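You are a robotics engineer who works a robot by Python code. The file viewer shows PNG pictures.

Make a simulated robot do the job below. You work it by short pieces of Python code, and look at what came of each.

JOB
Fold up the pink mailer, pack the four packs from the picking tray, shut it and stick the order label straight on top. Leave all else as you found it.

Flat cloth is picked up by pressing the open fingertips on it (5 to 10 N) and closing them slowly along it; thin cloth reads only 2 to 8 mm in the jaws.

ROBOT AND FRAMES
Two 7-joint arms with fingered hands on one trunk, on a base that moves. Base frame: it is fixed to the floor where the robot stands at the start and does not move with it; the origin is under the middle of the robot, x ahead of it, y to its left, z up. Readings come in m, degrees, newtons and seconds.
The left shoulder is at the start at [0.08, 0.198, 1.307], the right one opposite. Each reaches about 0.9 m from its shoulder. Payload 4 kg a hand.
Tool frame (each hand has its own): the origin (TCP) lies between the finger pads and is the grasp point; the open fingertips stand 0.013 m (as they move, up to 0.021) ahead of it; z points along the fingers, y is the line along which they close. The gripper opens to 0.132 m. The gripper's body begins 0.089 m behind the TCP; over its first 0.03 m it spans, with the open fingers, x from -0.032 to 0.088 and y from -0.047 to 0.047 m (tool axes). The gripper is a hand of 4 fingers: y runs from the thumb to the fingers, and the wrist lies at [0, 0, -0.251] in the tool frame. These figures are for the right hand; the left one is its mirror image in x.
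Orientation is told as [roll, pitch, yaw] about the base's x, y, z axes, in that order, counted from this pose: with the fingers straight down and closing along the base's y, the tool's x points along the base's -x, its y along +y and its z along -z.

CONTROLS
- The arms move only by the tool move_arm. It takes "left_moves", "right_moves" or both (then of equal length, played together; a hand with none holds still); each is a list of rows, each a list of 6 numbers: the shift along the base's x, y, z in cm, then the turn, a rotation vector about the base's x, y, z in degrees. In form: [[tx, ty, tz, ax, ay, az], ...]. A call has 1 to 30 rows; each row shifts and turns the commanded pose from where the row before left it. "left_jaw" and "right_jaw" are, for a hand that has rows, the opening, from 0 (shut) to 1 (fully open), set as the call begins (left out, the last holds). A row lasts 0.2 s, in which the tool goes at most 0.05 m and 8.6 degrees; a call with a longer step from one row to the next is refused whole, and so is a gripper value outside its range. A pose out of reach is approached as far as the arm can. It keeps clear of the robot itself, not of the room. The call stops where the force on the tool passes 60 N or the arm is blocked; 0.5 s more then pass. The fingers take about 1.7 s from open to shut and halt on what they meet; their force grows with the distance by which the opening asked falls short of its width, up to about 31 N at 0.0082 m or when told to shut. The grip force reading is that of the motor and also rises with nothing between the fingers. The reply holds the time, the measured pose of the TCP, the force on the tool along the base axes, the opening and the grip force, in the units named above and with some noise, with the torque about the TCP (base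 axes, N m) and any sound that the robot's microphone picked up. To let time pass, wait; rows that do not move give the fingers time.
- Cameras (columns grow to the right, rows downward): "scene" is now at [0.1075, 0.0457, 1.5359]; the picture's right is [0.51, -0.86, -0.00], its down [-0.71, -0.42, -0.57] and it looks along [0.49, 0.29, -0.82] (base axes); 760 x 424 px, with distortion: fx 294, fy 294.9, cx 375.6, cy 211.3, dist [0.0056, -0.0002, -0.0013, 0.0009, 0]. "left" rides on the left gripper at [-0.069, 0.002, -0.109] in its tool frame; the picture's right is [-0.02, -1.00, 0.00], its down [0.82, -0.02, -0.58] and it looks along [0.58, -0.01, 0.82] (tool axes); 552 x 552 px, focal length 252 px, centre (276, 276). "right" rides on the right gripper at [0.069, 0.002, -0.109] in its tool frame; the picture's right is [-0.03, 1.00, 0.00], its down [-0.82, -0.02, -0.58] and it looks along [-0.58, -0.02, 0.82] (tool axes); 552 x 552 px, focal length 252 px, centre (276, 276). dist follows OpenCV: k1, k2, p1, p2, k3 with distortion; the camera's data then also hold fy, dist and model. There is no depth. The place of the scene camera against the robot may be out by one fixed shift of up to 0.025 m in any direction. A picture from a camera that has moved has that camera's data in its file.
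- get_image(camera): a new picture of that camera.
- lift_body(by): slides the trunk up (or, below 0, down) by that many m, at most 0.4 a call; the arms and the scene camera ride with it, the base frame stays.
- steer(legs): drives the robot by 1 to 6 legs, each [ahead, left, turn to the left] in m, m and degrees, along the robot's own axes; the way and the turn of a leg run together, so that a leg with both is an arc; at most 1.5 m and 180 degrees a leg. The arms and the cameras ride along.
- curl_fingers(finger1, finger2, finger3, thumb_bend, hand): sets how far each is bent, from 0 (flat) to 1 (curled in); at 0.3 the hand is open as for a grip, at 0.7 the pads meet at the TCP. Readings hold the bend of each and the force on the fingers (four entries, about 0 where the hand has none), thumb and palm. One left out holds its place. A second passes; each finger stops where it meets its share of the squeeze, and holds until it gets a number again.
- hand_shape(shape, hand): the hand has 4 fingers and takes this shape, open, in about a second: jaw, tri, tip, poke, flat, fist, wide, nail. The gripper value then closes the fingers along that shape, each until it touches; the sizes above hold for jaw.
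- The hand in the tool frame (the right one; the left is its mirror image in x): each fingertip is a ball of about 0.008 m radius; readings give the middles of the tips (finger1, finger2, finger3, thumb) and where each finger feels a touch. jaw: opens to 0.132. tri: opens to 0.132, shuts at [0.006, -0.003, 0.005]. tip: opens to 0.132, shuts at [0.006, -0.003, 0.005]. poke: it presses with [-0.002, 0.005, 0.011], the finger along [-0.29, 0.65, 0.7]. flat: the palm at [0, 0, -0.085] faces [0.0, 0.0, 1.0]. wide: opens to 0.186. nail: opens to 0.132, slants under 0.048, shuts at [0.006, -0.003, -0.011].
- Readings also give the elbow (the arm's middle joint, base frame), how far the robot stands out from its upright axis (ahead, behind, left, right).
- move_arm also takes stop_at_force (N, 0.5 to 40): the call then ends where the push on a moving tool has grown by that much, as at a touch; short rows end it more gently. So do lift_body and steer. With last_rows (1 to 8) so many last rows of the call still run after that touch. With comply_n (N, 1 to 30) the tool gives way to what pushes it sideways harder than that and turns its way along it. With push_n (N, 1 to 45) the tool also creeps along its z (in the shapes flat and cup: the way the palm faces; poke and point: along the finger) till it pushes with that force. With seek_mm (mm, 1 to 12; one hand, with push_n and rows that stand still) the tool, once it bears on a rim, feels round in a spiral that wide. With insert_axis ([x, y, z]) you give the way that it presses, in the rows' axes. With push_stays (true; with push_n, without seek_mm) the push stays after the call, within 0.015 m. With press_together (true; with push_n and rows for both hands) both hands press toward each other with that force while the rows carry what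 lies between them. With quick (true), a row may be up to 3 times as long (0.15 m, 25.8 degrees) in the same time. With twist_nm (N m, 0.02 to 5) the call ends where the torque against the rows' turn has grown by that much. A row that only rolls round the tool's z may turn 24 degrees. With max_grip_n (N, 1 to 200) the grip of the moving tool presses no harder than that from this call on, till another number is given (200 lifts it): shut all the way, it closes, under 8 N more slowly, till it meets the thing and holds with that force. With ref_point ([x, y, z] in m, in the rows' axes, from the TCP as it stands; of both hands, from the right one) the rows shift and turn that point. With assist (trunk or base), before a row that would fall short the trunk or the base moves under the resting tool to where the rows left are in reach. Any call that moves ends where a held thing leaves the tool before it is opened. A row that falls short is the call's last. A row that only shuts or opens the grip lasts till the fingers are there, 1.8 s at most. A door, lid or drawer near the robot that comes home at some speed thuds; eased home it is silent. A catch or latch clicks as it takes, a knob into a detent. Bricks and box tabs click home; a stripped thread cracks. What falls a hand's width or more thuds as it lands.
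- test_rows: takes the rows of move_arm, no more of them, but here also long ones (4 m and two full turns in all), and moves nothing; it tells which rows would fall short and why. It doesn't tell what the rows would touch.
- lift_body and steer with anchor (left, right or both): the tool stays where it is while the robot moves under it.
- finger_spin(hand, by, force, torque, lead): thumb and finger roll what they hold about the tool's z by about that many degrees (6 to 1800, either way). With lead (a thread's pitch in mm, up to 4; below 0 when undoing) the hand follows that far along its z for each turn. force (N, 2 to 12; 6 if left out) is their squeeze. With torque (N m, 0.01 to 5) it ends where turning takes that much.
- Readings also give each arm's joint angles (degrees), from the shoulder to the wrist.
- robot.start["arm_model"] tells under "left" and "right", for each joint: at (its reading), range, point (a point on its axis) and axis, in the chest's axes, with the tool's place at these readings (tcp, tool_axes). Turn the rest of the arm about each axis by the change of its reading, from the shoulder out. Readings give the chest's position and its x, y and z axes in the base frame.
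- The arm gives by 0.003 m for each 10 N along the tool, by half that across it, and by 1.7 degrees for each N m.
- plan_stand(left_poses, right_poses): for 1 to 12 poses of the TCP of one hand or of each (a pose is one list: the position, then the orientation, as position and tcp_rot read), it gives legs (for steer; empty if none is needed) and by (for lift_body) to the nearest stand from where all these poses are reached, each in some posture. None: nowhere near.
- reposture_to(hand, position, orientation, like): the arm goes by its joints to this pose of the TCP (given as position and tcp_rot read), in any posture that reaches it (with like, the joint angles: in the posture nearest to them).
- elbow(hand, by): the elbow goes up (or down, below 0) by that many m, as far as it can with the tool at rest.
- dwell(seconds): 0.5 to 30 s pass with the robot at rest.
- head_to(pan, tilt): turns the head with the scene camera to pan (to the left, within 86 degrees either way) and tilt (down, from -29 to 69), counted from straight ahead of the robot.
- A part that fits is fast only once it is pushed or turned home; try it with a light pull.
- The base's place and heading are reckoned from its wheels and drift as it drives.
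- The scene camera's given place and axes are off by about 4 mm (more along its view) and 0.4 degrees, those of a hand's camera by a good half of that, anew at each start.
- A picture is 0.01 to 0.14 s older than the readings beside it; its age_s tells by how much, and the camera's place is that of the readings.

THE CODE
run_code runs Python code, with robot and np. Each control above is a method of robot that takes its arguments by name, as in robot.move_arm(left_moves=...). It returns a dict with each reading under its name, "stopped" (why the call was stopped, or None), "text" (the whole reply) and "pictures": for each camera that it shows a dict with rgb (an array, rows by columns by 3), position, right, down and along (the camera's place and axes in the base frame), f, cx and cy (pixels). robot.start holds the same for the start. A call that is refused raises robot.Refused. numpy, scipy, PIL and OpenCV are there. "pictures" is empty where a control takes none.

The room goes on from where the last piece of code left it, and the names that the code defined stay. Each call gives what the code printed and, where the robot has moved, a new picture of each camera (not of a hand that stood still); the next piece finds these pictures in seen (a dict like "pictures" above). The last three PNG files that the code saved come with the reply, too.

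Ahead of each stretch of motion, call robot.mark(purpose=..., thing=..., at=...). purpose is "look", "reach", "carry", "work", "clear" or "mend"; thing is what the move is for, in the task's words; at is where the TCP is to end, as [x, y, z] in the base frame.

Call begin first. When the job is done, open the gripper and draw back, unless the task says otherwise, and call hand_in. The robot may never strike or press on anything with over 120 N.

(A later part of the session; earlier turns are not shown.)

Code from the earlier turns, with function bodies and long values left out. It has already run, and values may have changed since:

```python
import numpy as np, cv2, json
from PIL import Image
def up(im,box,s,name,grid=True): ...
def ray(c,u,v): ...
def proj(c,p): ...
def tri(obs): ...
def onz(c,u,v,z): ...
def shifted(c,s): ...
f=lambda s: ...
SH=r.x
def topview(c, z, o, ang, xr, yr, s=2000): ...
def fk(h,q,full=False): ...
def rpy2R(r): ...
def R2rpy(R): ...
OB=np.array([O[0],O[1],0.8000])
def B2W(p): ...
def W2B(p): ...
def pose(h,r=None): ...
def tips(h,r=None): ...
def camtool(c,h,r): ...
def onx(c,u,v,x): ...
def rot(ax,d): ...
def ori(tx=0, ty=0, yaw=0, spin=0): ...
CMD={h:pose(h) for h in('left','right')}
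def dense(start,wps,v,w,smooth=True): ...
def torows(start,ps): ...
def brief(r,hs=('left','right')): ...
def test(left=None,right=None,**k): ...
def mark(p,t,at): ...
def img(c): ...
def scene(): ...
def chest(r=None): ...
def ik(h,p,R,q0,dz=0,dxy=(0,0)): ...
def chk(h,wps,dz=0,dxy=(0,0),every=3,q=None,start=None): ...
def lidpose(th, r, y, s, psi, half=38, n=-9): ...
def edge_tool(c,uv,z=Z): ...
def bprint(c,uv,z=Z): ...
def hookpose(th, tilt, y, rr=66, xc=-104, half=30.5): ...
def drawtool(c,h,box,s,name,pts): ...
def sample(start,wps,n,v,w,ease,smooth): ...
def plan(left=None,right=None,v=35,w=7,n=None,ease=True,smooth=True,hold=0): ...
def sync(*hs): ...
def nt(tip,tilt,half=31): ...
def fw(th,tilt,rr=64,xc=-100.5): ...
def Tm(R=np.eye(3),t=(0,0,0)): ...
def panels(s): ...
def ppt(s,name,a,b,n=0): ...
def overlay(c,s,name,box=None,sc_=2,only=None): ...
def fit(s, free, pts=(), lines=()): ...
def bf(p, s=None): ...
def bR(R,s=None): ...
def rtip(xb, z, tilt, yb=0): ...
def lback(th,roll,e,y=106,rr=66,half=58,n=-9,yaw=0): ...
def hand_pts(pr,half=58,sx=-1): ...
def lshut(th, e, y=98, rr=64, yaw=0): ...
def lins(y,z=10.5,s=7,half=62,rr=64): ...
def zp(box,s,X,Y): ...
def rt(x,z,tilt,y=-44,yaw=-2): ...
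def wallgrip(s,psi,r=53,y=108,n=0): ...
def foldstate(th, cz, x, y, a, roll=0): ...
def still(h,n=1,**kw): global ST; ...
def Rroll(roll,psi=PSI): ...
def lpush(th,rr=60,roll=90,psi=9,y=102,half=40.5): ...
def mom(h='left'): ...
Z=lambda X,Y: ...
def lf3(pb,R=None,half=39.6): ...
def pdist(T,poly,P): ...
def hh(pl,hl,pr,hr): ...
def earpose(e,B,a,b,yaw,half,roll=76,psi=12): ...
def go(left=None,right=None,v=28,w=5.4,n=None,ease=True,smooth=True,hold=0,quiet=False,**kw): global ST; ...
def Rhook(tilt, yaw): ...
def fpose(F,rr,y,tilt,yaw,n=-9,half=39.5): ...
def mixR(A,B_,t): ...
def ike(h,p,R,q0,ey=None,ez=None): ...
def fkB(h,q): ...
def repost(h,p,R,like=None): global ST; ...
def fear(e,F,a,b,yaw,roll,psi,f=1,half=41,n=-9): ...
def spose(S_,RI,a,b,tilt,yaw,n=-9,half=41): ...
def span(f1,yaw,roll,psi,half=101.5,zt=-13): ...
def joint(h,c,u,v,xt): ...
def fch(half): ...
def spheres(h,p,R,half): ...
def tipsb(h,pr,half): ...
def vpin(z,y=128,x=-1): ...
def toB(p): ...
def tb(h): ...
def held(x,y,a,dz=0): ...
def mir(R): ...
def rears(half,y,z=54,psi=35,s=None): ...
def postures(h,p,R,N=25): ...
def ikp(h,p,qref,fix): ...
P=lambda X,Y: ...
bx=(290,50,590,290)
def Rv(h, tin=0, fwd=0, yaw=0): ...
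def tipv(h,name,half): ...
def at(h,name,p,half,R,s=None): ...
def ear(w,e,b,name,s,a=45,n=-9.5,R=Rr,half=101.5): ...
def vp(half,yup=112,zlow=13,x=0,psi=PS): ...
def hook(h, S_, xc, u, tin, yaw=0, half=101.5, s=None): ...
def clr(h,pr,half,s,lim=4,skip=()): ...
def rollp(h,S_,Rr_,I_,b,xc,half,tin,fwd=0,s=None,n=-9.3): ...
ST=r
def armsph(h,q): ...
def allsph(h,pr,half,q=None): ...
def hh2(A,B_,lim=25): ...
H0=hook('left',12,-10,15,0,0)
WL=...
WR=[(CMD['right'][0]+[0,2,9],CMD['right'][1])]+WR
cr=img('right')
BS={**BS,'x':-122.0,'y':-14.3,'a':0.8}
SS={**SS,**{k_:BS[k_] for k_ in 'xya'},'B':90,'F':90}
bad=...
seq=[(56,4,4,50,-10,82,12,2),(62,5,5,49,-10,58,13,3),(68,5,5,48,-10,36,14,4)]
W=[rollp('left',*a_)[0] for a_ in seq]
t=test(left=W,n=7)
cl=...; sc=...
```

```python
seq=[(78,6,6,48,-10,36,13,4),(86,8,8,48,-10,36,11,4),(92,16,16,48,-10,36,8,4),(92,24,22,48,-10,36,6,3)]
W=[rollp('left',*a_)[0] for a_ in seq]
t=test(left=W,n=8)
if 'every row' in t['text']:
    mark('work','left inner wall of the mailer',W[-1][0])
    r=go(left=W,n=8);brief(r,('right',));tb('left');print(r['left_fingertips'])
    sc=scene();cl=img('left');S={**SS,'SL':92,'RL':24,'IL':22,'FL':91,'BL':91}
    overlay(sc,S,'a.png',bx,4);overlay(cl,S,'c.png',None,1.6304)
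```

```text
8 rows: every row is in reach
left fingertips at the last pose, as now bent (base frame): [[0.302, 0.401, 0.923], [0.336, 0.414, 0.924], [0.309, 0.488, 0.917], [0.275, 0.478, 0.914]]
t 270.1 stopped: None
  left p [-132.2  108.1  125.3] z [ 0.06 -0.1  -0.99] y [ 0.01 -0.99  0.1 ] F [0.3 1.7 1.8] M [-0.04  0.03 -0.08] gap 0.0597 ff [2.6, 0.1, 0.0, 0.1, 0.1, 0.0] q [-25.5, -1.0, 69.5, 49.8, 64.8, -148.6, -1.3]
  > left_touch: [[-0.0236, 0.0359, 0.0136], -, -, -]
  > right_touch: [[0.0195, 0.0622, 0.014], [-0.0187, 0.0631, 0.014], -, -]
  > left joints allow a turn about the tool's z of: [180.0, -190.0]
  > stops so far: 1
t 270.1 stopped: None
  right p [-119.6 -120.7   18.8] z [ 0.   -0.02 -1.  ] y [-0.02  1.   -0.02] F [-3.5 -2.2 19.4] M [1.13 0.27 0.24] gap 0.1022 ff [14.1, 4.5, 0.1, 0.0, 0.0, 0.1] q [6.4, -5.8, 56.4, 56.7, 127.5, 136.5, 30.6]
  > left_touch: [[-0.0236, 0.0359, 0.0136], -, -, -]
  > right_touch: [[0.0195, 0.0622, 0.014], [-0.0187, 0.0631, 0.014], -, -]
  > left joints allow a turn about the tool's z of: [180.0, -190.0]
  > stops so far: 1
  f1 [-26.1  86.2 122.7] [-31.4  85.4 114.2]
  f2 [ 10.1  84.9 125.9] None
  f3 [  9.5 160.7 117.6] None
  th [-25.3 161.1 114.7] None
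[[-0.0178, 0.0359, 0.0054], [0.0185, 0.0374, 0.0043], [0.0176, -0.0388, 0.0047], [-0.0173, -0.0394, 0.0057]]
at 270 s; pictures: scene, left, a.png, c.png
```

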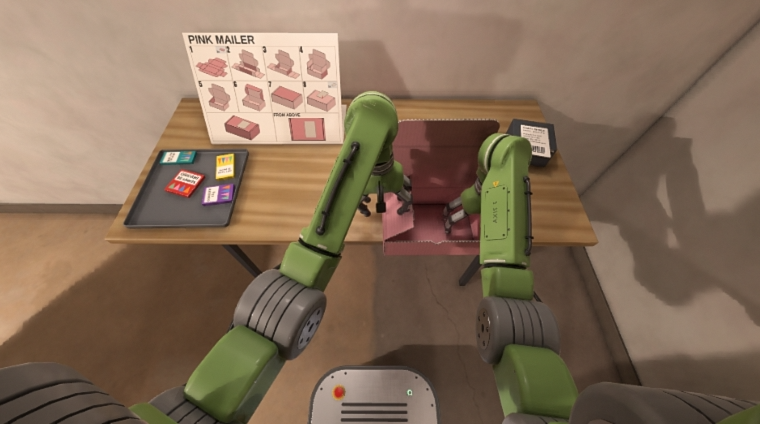

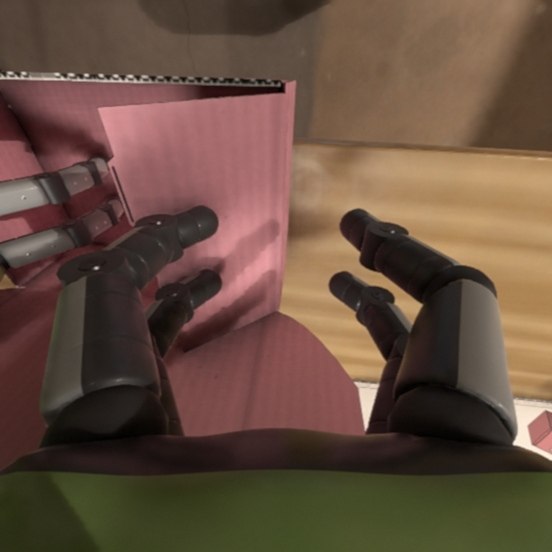

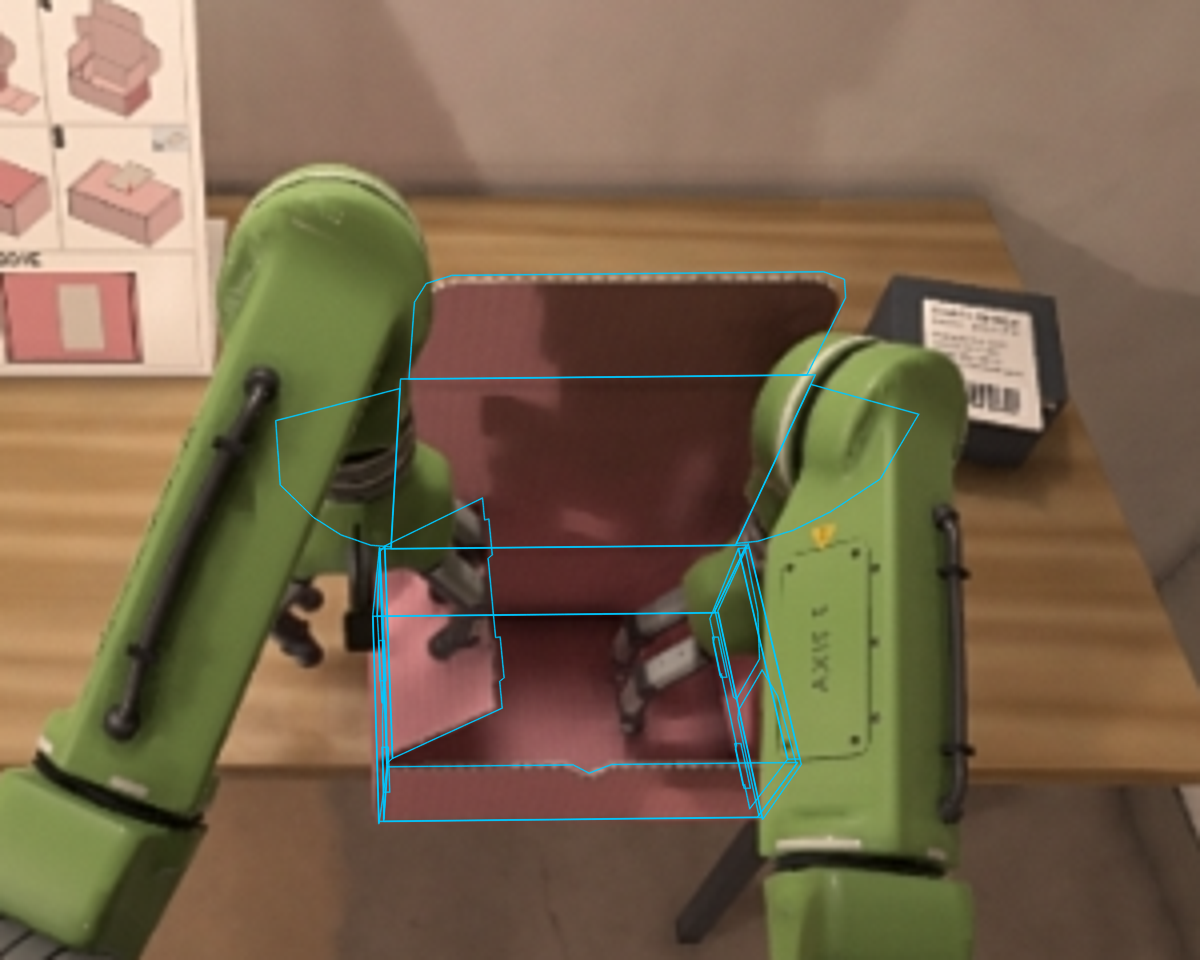

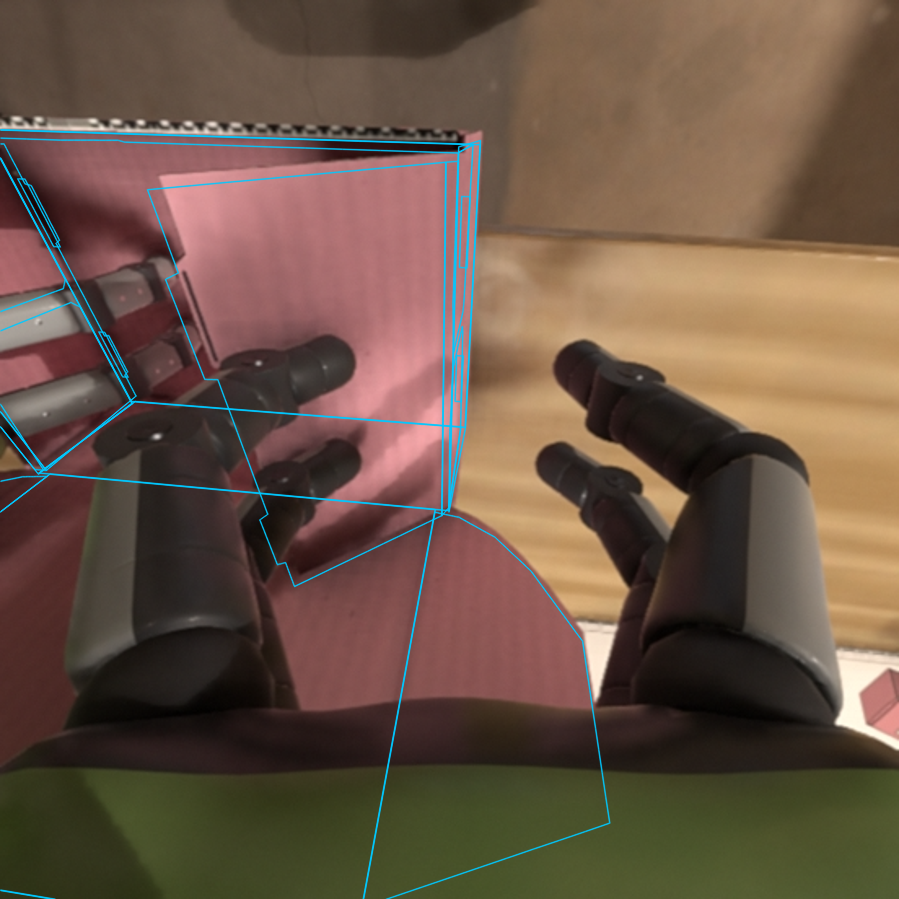

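```python
W=[rollp('left',92,33,30,48,-10,38,3,2)[0],rollp('left',92,41,36,50,-10,38,1,1)[0]]+[at('left','in',(-9,59,84),38,Rv('left')),at('left','in',(-7,59,66),38,Rv('left')),at('left','in',(-5,60,52),38,Rv('left'))]
print(hh(W[-1],38,pose('right'),59))
t=test(left=W,n=9)
if 'every row' in t['text']:
    mark('work','left inner wall of the mailer',W[-1][0])
    r=go(left=W,n=9);brief(r,('right',));tb('left');print(r['left_fingertips'])
    sc=scene();cl=img('left');S={**SS,'SL':91,'RL':66,'IL':58,'FL':91,'BL':91}
    overlay(sc,S,'a.png',bx,4);overlay(cl,S,'c.png',None,1.6304)
```

```text
('f2m', 'f2m', 80)
9 rows: every row is in reach
left fingertips at the last pose, as now bent (base frame): [[0.313, 0.384, 0.852], [0.348, 0.395, 0.852], [0.322, 0.466, 0.852], [0.288, 0.455, 0.851]]
t 272.4 stopped: None
  left p [-127.5   85.5   57.9] z [ 0.  0. -1.] y [ 0.01 -1.   -0.  ] F [ 0.3 -1.   1.8] M [-0.06 -0.03 -0.02] gap 0.0616 ff [0.4, 1.7, 0.0, 0.0, 0.0, 0.0] q [-29.7, 8.8, 53.8, 45.9, 53.1, -139.1, -6.3]
  > left_touch: [[-0.0178, 0.0349, 0.011], [0.0194, 0.0388, 0.0136], -, -]
  > right_touch: [[0.0188, 0.0634, 0.0122], [-0.018, 0.063, 0.0129], -, -]
  > left joints allow a turn about the tool's z of: [180.0, -190.0]
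  > stops so far: 1
t 272.4 stopped: None
  right p [-119.5 -121.3   18.5] z [ 0.   -0.02 -1.  ] y [-0.02  1.   -0.02] F [-2.1 -2.1 17.7] M [1.14 0.22 0.21] gap 0.1018 ff [13.1, 5.3, 0.0, 0.0, 0.0, 0.1] q [6.3, -5.8, 56.4, 56.8, 127.5, 136.5, 30.7]
  > left_touch: [[-0.0178, 0.0349, 0.011], [0.0194, 0.0388, 0.0136], -, -]
  > right_touch: [[0.0188, 0.0634, 0.0122], [-0.018, 0.063, 0.0129], -, -]
  > left joints allow a turn about the tool's z of: [180.0, -190.0]
  > stops so far: 1
  f1 [-21.9  60.8  53.1] [-21.9  65.   46.8]
  f2 [13.8 60.4 51.5] [15.3 61.1 44.3]
  f3 [ 13.5 138.7  53.3] None
  th [-21.4 139.3  52.2] None
[[-0.0178, 0.0391, 0.0047], [0.0179, 0.0395, 0.0064], [0.0176, -0.0388, 0.0047], [-0.0173, -0.0394, 0.0057]]
at 272 s; pictures: scene, left, a.png, c.png
```

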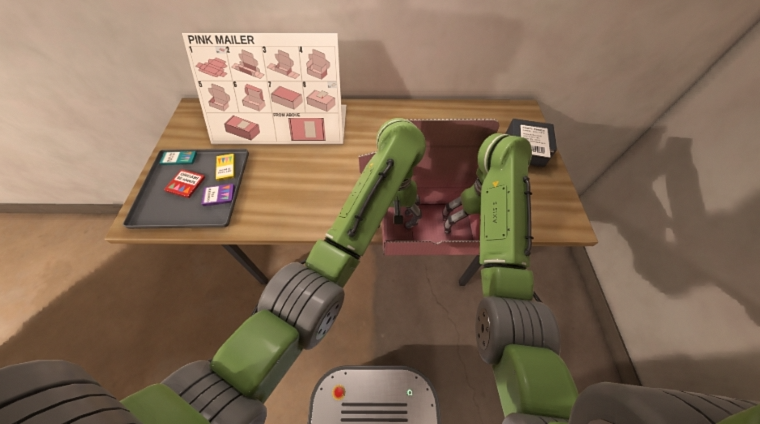

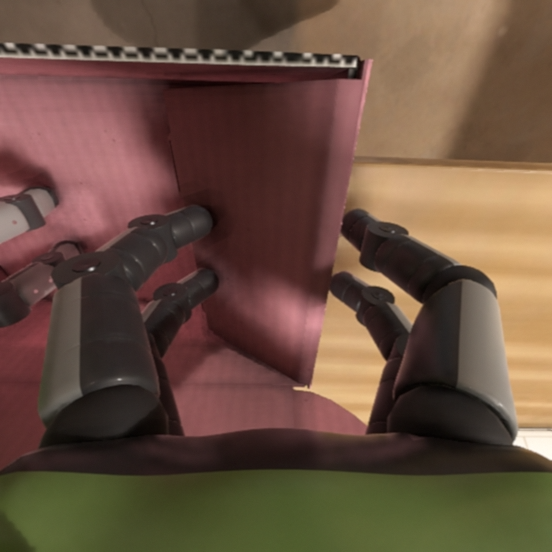

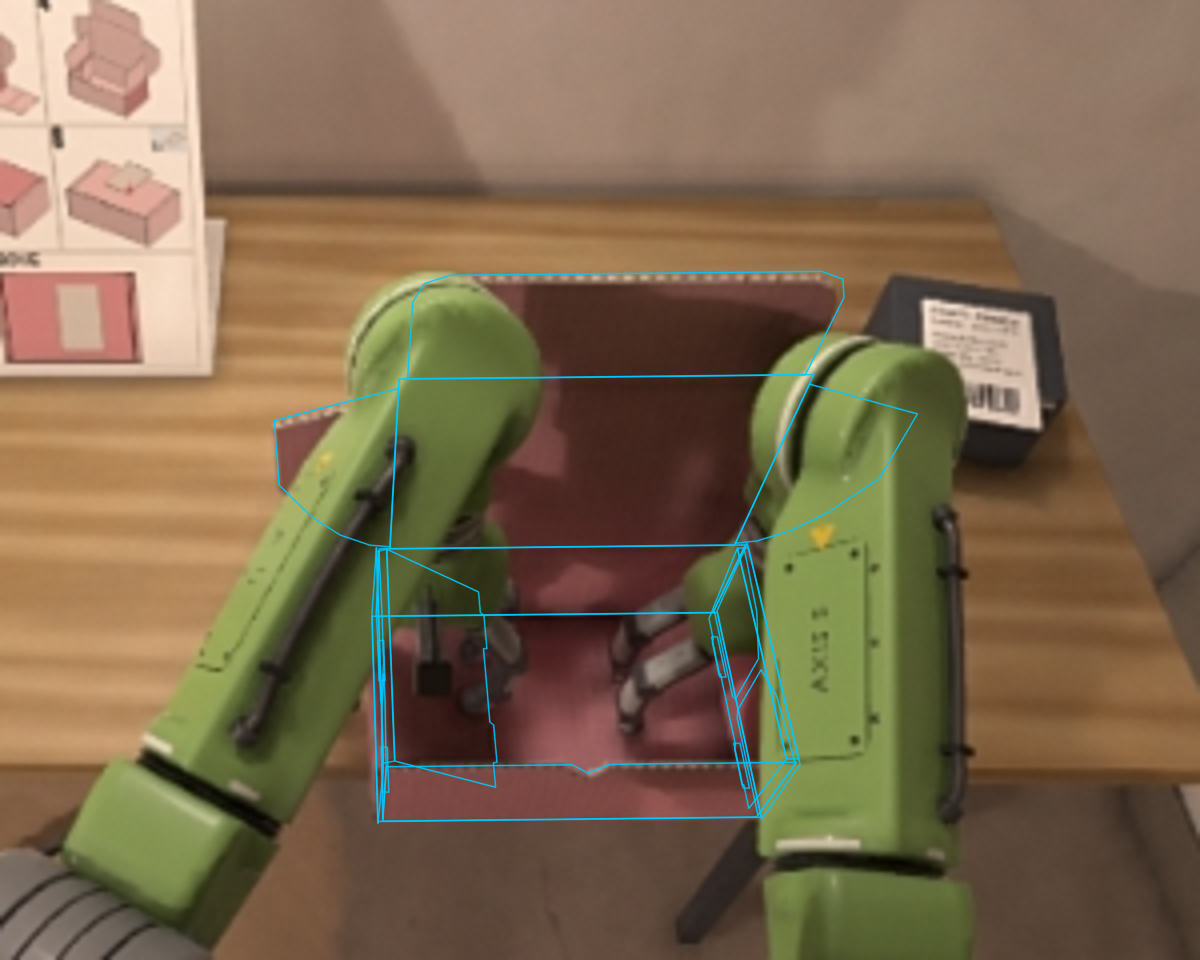

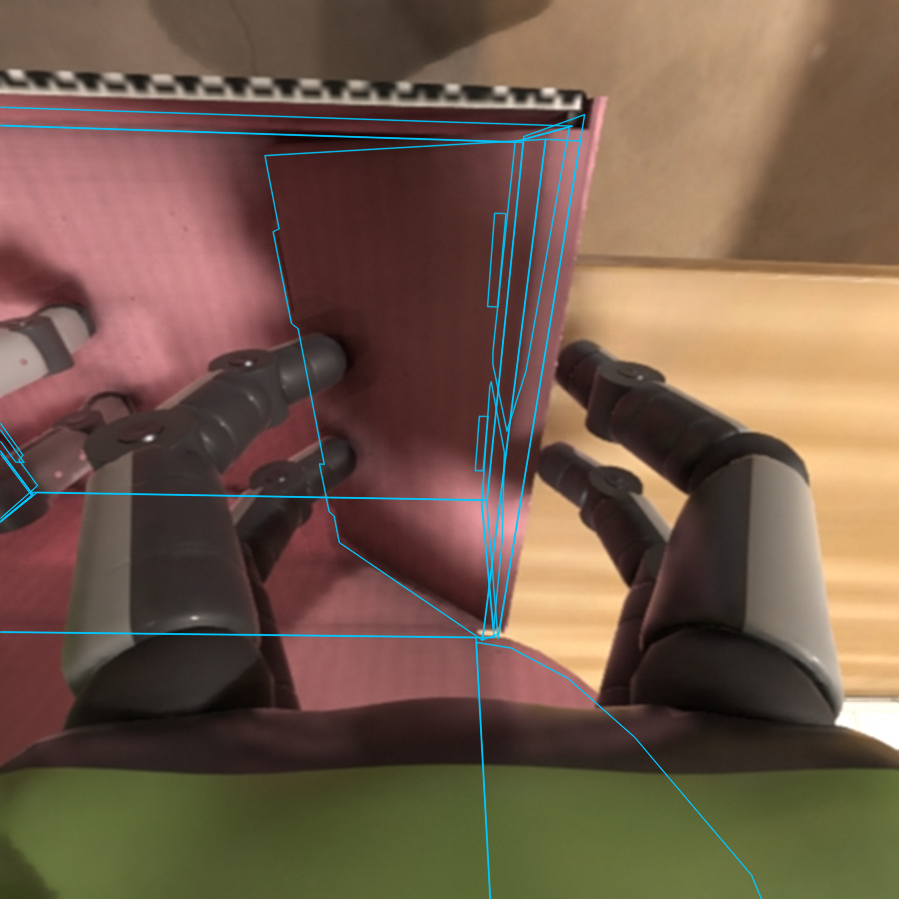

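```python
Rq=bR(Rv('left'))
W=[(bf((-5,106,51)),Rq),(bf((-4,113,42)),Rq),(bf((-3,117,33)),Rq)]
mark('work','left inner wall of the mailer',W[-1][0])
r=go(left=W,n=4,ease=False,hold=3,left_jaw=0.0,max_grip_n=14);brief(r,('right',));tb('left');print(r['left_fingertips'],r['left_finger_force'])
cl=img('left');cr=img('right');S={**SS,'SL':90,'RL':80,'IL':100,'FL':91,'BL':91}
overlay(cl,S,'c.png',None,1.6304)
```

```text
t 274.3 stopped: None
  left p [-125.   104.2   33.6] z [ 0.  0. -1.] y [ 0.01 -1.   -0.  ] F [-0.1 -0.2  2.3] M [-0.03  0.01 -0.02] gap 0.0258 ff [0.6, 1.1, 0.1, 0.0, 1.4, 0.0] q [-27.7, 7.3, 50.3, 49.4, 51.1, -136.5, -10.2]
  > left_mean force: [0.01, -0.88, 1.42]
  > left_touch: [[-0.0183, 0.0356, 0.0085], [0.0182, 0.0356, 0.0091], -, [-0.0178, -0.0047, 0.0063]]
  > right_mean force: [-2.63, -1.98, 18.27]
  > right_touch: [[0.0203, 0.0635, 0.0127], [-0.0164, 0.0628, 0.0137], -, -]
  > left joints allow a turn about the tool's z of: [180.0, -190.0]
  > stops so far: 1
t 274.3 stopped: None
  right p [-119.6 -120.8   18.6] z [ 0.01 -0.02 -1.  ] y [-0.02  1.   -0.02] F [-2.8 -1.  18.2] M [1.12 0.09 0.18] gap 0.1018 ff [8.4, 10.0, 0.0, 0.0, 0.0, 0.0] q [6.4, -6.5, 57.8, 55.9, 127.9, 136.0, 31.2]
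  > left_mean force: [0.01, -0.88, 1.42]
  > left_touch: [[-0.0183, 0.0356, 0.0085], [0.0182, 0.0356, 0.0091], -, [-0.0178, -0.0047, 0.0063]]
  > right_mean force: [-2.63, -1.98, 18.27]
  > right_touch: [[0.0203, 0.0635, 0.0127], [-0.0164, 0.0628, 0.0137], -, -]
  > left joints allow a turn about the tool's z of: [180.0, -190.0]
  > stops so far: 1
  f1 [-19.7  76.7  28.9] [-19.6  83.   24.9]
  f2 [16.6 76.2 27.9] [16.9 83.  24.4]
  f3 [ 17.3 132.6  27.7] None
  th [-19.2 130.9  27.2] [-19.1 123.3  27.3]
[[-0.0184, 0.0419, 0.0045], [0.0179, 0.0424, 0.0056], [0.0186, -0.014, 0.006], [-0.0179, -0.0123, 0.0064]] 0.0
at 274 s; pictures: scene, left, c.png
```

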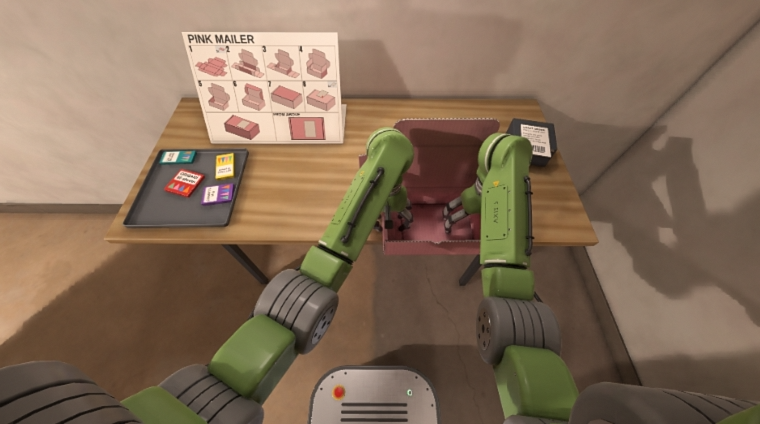

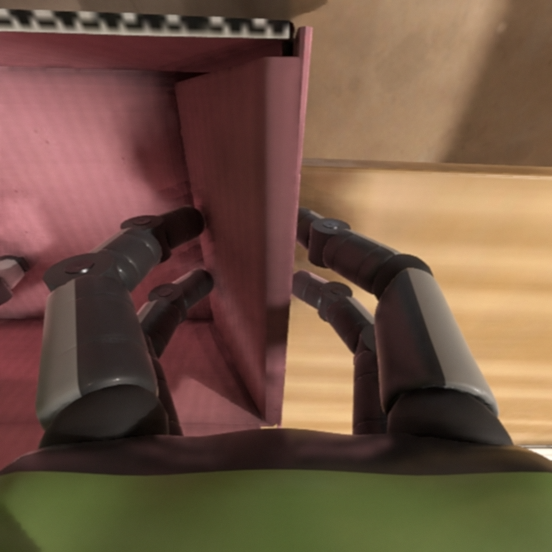

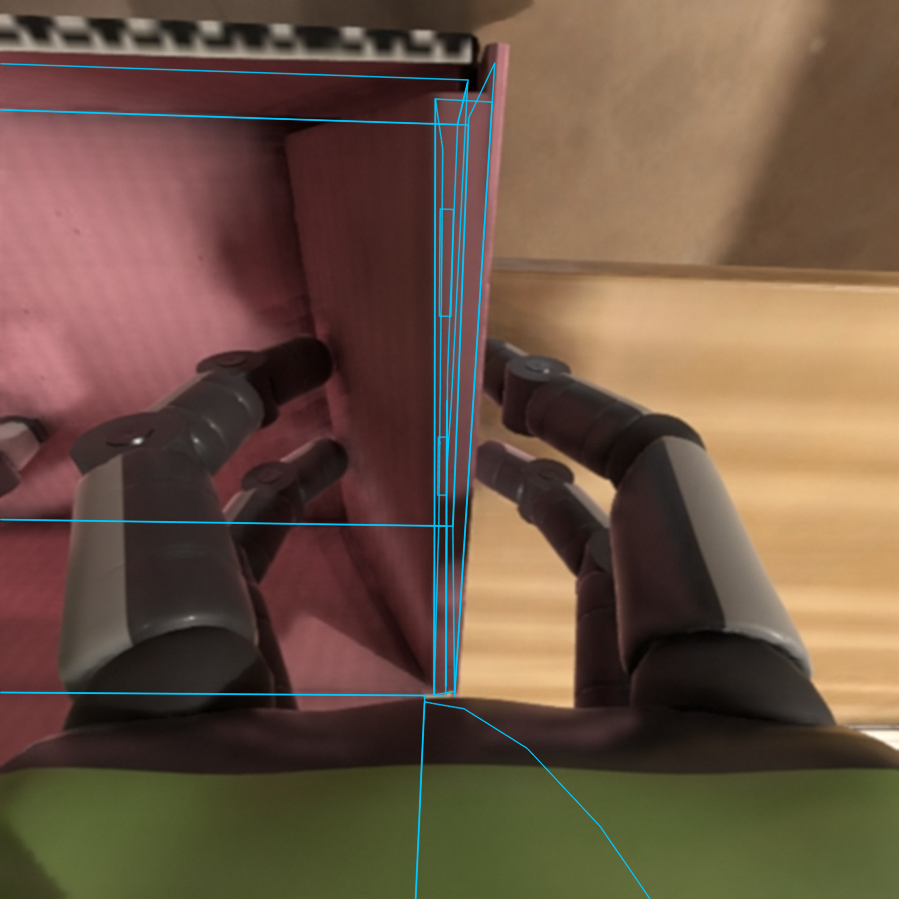

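```python
W=[(bf((-3,119,32)),Rq),(bf((-3,119,22)),Rq)]
r=go(left=W,n=6,ease=False,hold=2,left_jaw=0.0,max_grip_n=16);brief(r,('right',));tb('left');print(r['left_fingertips'],r['left_finger_force'])
cl=img('left');cr=img('right')
overlay(cl,S,'c.png',None,1.6304)
```

```text
t 276.3 stopped: None
  left p [-125.4  110.9   27.2] z [ 0.    0.01 -1.  ] y [ 0.01 -1.   -0.01] F [-4.1 10.8 14.2] M [-0.09  0.03 -0.05] gap 0.0182 ff [6.9, 6.8, 12.3, 0.0, 12.9, 0.1] q [-27.2, 7.0, 49.4, 50.1, 50.2, -135.4, -11.6]
  > left_mean force: [-7.66, 9.08, 14.7]
  > left_touch: [[-0.0178, 0.0203, 0.0036], [0.0186, 0.0209, 0.0035], [0.0169, 0.0005, 0.0025], [-0.0184, 0.0013, 0.001]]
  > right_mean force: [0.78, -1.74, 17.12]
  > right_touch: [[0.0203, 0.0616, 0.0139], [-0.0169, 0.0618, 0.014], -, -]
  > left joints allow a turn about the tool's z of: [170.0, -200.0]
  > stops so far: 1
t 276.3 stopped: None
  right p [-119.9 -120.2   19.3] z [ 0.01 -0.02 -1.  ] y [-0.01  1.   -0.02] F [-0.4 -2.3 17.3] M [1.   0.19 0.03] gap 0.1016 ff [12.3, 4.7, 0.1, 0.0, 0.0, 0.1] q [6.3, -6.2, 57.7, 55.7, 127.6, 136.0, 31.5]
  > left_mean force: [-7.66, 9.08, 14.7]
  > left_touch: [[-0.0178, 0.0203, 0.0036], [0.0186, 0.0209, 0.0035], [0.0169, 0.0005, 0.0025], [-0.0184, 0.0013, 0.001]]
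  > right_mean force: [0.78, -1.74, 17.12]
  > right_touch: [[0.0203, 0.0616, 0.0139], [-0.0169, 0.0618, 0.014], -, -]
  > left joints allow a turn about the tool's z of: [170.0, -200.0]
  > stops so far: 1
  f1 [-19.5 100.3  24.2] [-19.5 105.   23.4]
  f2 [16.6 99.2 24. ] [ 16.9 104.4  23.6]
  f3 [ 16.3 129.5  25. ] [ 15.3 124.8  24.8]
  th [-20.  129.8  24.6] [-20.  124.   26.1]
[[-0.0178, 0.025, 0.0028], [0.0183, 0.0261, 0.0031], [0.0179, -0.0042, 0.0023], [-0.0184, -0.0045, 0.0026]] 16.5
at 276 s; pictures: scene, left, c.png
```

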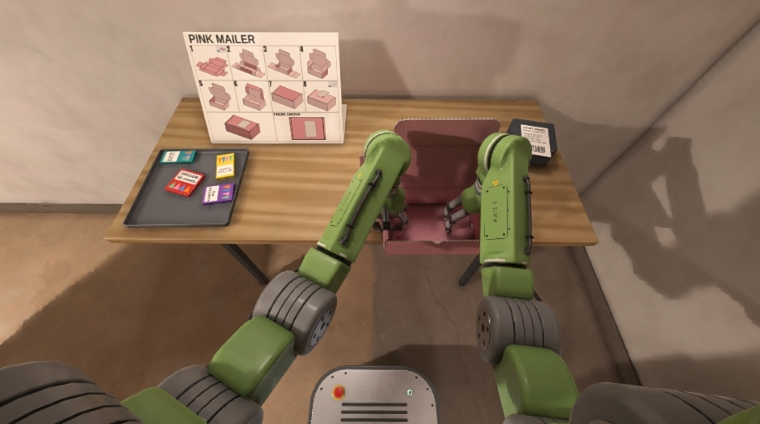

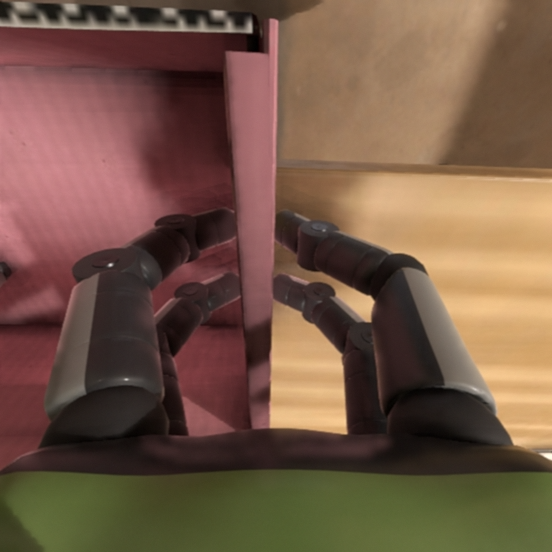

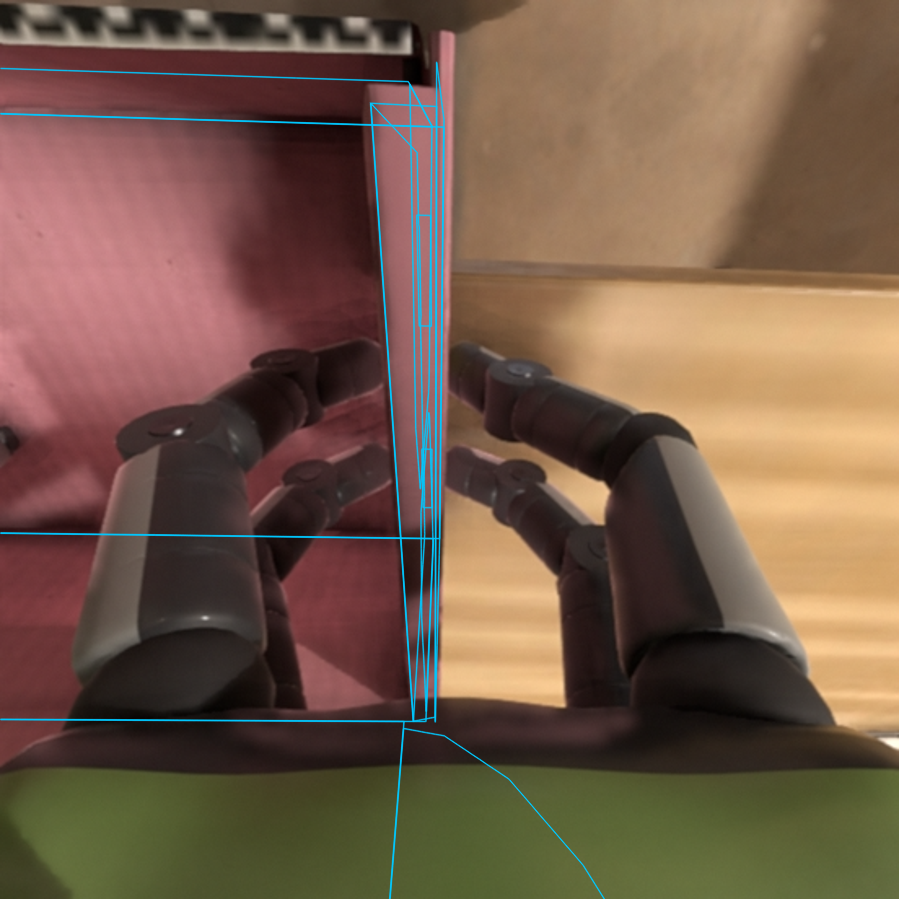

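```python
p,R=CMD['left']
r=go(left=[(p+[-2,2,9],R)],n=2,ease=False,hold=3,left_jaw=0.0,max_grip_n=26);brief(r,('right',));tb('left');print(r['left_fingertips'],r['left_finger_force'])
cl=img('left')
overlay(cl,S,'c.png',None,1.6304)
```

```text
t 278.1 stopped: None
  left p [-126.5  112.4   28. ] z [-0.    0.01 -1.  ] y [ 0.02 -1.   -0.01] F [2.5 6.8 0.1] M [ 0.06 -0.05  0.05] gap 0.0098 ff [15.8, 15.8, 20.0, 0.0, 18.5, 0.1] q [-27.3, 6.0, 50.5, 50.1, 50.6, -136.4, -10.7]
  > left_mean force: [-0.22, 7.56, -0.02]
  > left_touch: [[-0.0185, 0.0158, 0.0023], [0.0175, 0.016, 0.0021], [0.0176, 0.0062, 0.0014], [-0.0179, 0.0063, 0.0003]]
  > right_mean force: [-2.41, -4.86, 19.21]
  > right_touch: [[0.0172, 0.062, 0.0135], -, -, -]
  > left joints allow a turn about the tool's z of: [180.0, -190.0]
  > stops so far: 1
t 278.1 stopped: None
  right p [-119.4 -121.2   18.8] z [-0.   -0.02 -1.  ] y [-0.02  1.   -0.02] F [-3.3 -3.6 18.9] M [1.14 0.39 0.29] gap 0.1015 ff [19.0, 0.1, 0.0, 0.1, 0.0, 0.1] q [6.4, -6.3, 58.1, 55.3, 127.3, 136.6, 30.4]
  > left_mean force: [-0.22, 7.56, -0.02]
  > left_touch: [[-0.0185, 0.0158, 0.0023], [0.0175, 0.016, 0.0021], [0.0176, 0.0062, 0.0014], [-0.0179, 0.0063, 0.0003]]
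  > right_mean force: [-2.41, -4.86, 19.21]
  > right_touch: [[0.0172, 0.062, 0.0135], -, -, -]
  > left joints allow a turn about the tool's z of: [180.0, -190.0]
  > stops so far: 1
  f1 [-19.7 106.7  25.8] [-21.2 110.9  25.5]
  f2 [ 15.1 106.2  25.9] [ 14.8 110.8  25.6]
  f3 [ 15.4 125.3  27.8] [ 14.9 120.6  26.5]
  th [-20.  126.3  27. ] [-20.6 120.4  27.6]
[[-0.0171, 0.02, 0.002], [0.0177, 0.0206, 0.0018], [0.0181, 0.0015, 0.0001], [-0.0173, 0.0004, 0.001]] 26.0
at 278 s; pictures: scene, left, c.png
```

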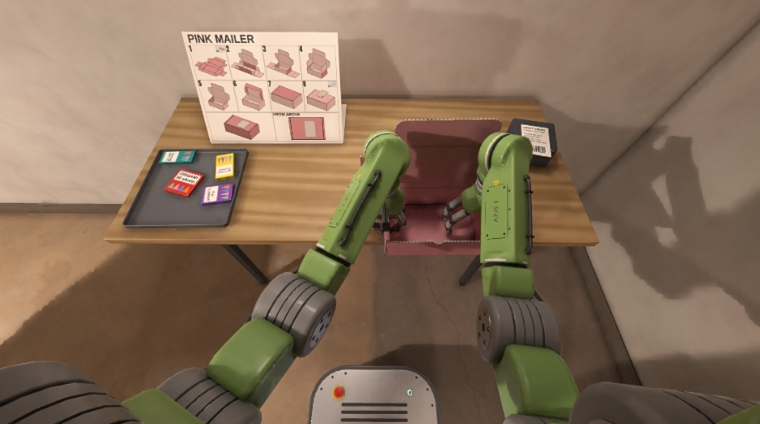

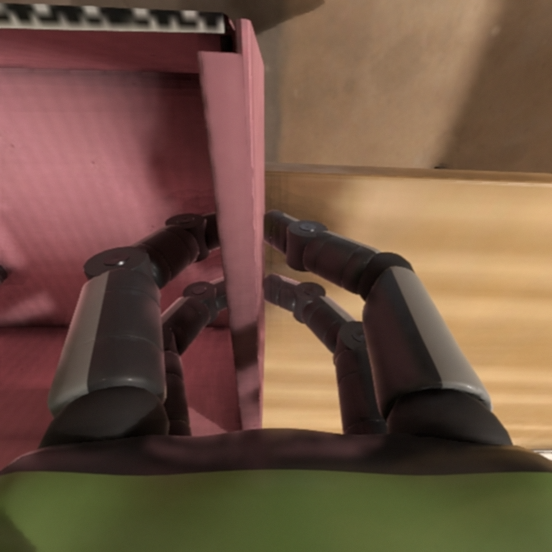

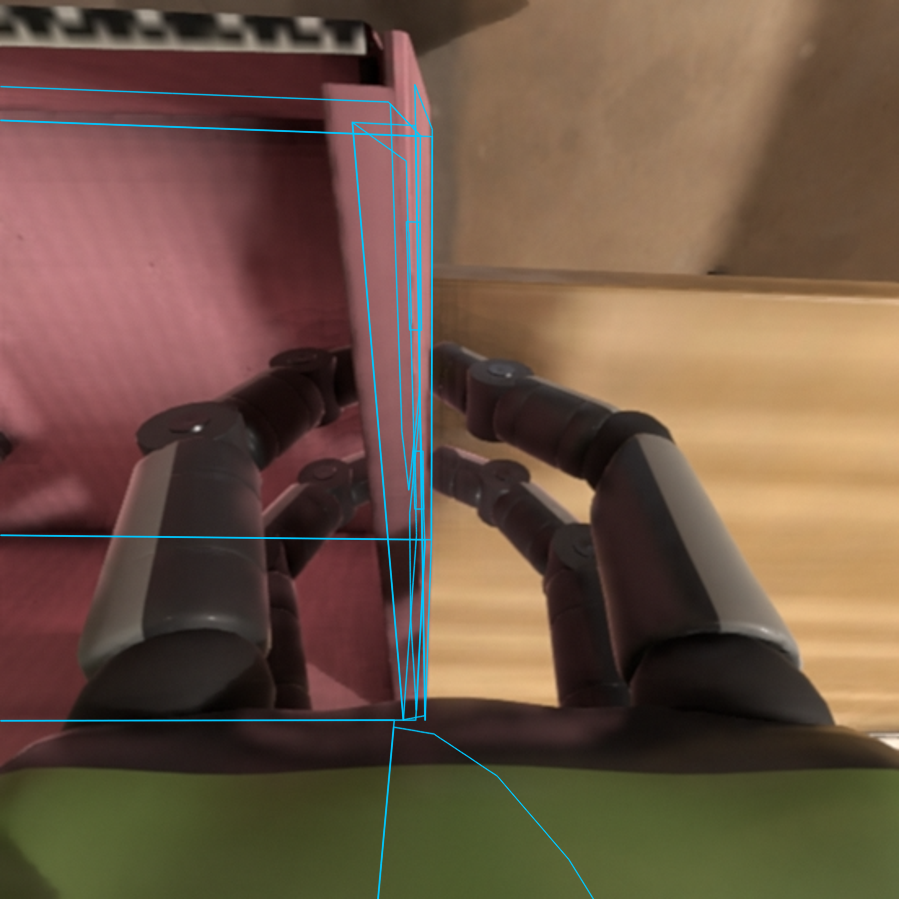

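```python
p,R=CMD['left']
r=go(left=[(p+[0,2,-15],R)],n=4,ease=False,hold=2,left_jaw=0.0,max_grip_n=11);brief(r,('right',));tb('left');print(r['left_fingertips'],r['left_finger_force'])
cl=img('left')
overlay(cl,S,'c.png',None,1.6304)
```

```text
t 279.8 stopped: None
  left p [-126.7  113.1   22.7] z [ 0.01  0.   -1.  ] y [ 0.01 -1.   -0.  ] F [-0.1  7.6 14. ] M [-0.14 -0.03 -0.03] gap 0.0098 ff [4.1, 4.5, 9.3, 0.0, 8.1, 0.0] q [-26.9, 5.9, 49.3, 50.9, 49.5, -134.2, -12.5]
  > left_mean force: [-3.62, 7.8, 15.64]
  > left_touch: [[-0.0186, 0.0166, 0.0027], [0.0176, 0.0176, 0.0028], [0.0188, 0.0071, 0.001], [-0.0178, 0.0072, 0.0018]]
  > right_mean force: [1.11, -4.52, 17.06]
  > right_touch: [[0.0172, 0.0623, 0.0142], -, -, -]
  > left joints allow a turn about the tool's z of: [170.0, -200.0]
  > heard: click, click
  > stops so far: 1
t 279.8 stopped: None
  right p [-119.1 -120.2   17.1] z [ 0.   -0.02 -1.  ] y [-0.02  1.   -0.02] F [-1.3 -6.3 18.5] M [1.02 0.35 0.18] gap 0.1014 ff [18.3, 0.1, 0.1, 0.0, 0.1, 0.1] q [6.3, -6.0, 57.8, 55.3, 127.4, 136.2, 31.0]
  > left_mean force: [-3.62, 7.8, 15.64]
  > left_touch: [[-0.0186, 0.0166, 0.0027], [0.0176, 0.0176, 0.0028], [0.0188, 0.0071, 0.001], [-0.0178, 0.0072, 0.0018]]
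  > right_mean force: [1.11, -4.52, 17.06]
  > right_touch: [[0.0172, 0.0623, 0.0142], -, -, -]
  > left joints allow a turn about the tool's z of: [170.0, -200.0]
  > heard: click, click
  > stops so far: 1
  f1 [-20.9 104.9  19.6] [-21.5 110.8  19.9]
  f2 [ 15.1 106.4  19.8] [ 14.7 109.8  20. ]
  f3 [ 15.8 125.1  21.9] [ 15.9 120.3  21.8]
  th [-21.3 124.7  21.3] [-20.7 120.2  20.8]
[[-0.018, 0.0225, 0.003], [0.018, 0.021, 0.003], [0.0187, 0.0023, 0.0009], [-0.0184, 0.0027, 0.0013]] 11.3
at 280 s; pictures: scene, left, c.png
```

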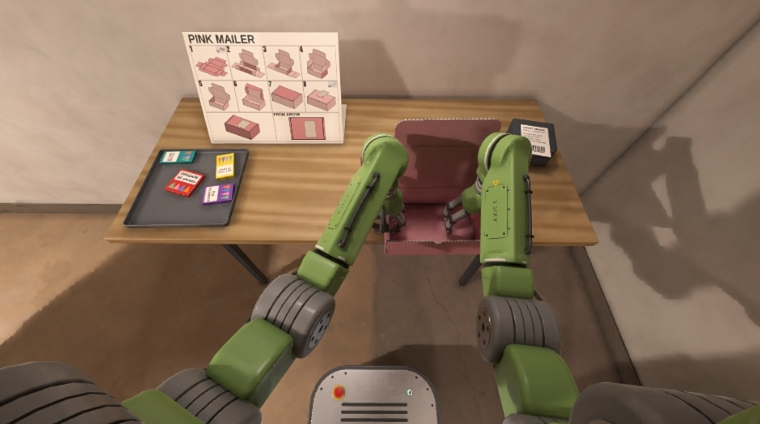

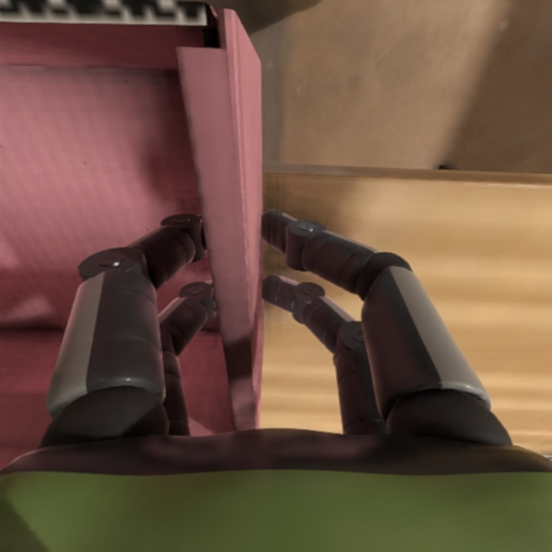

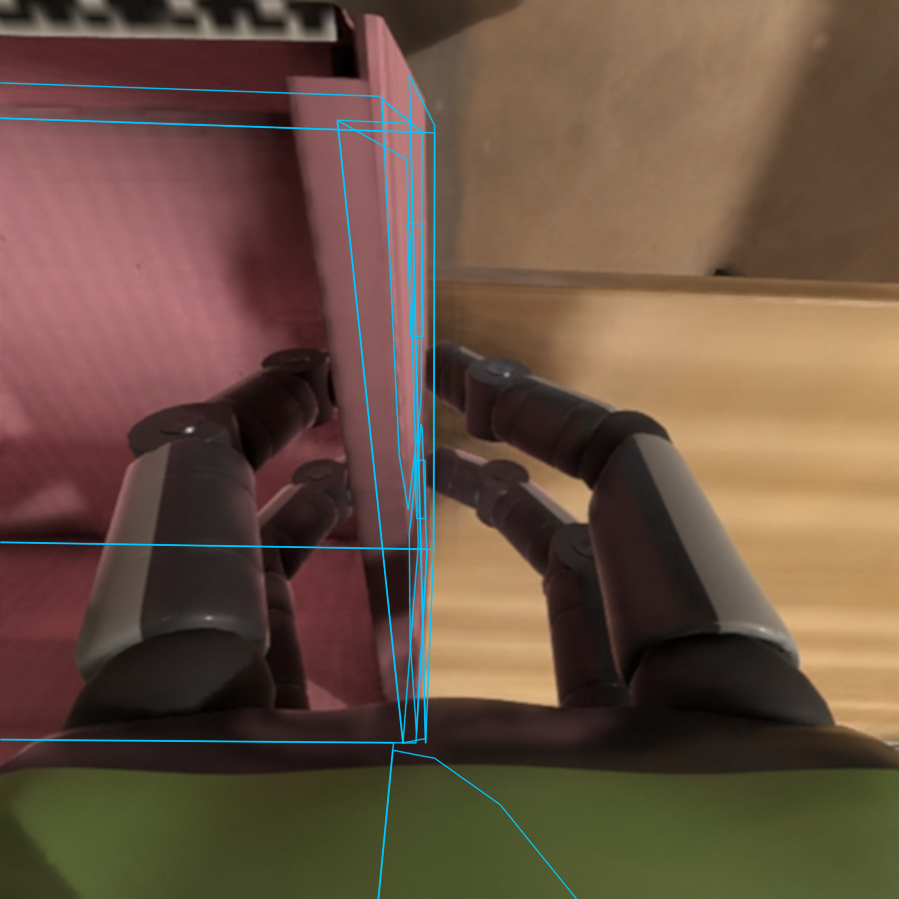

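```python
def avg(cam,n=6):
    cs_=[img(cam) for _ in range(n)];c=dict(cs_[-1]);c['rgb']=np.mean([x['rgb'] for x in cs_],0).round().astype(np.uint8);return shifted(c,SH) if cam=='scene' else c
sc=avg('scene')
Image.fromarray(topview(sc,0.817,OB,19.1,(-0.17,0.2),(0.47,0.85),2600)).save('a.png')
up(sc['rgb'],(490,100,580,180),10,'b.png')
for uv in((463,284),(265,282)): print('foot',W2B(onz(sc,*uv,0)).round(0))
print(ST["robot x, y, heading"],W2B(list(ST["robot x, y, heading"][:2])+[0]).round(0))
```

```text
foot [ -13. -324. -800.]
foot [  -5.  699. -800.]
[-0.1766, 0.3009, 19.0] [-635.  131. -800.]
at 280 s; pictures: a.png, b.png
```

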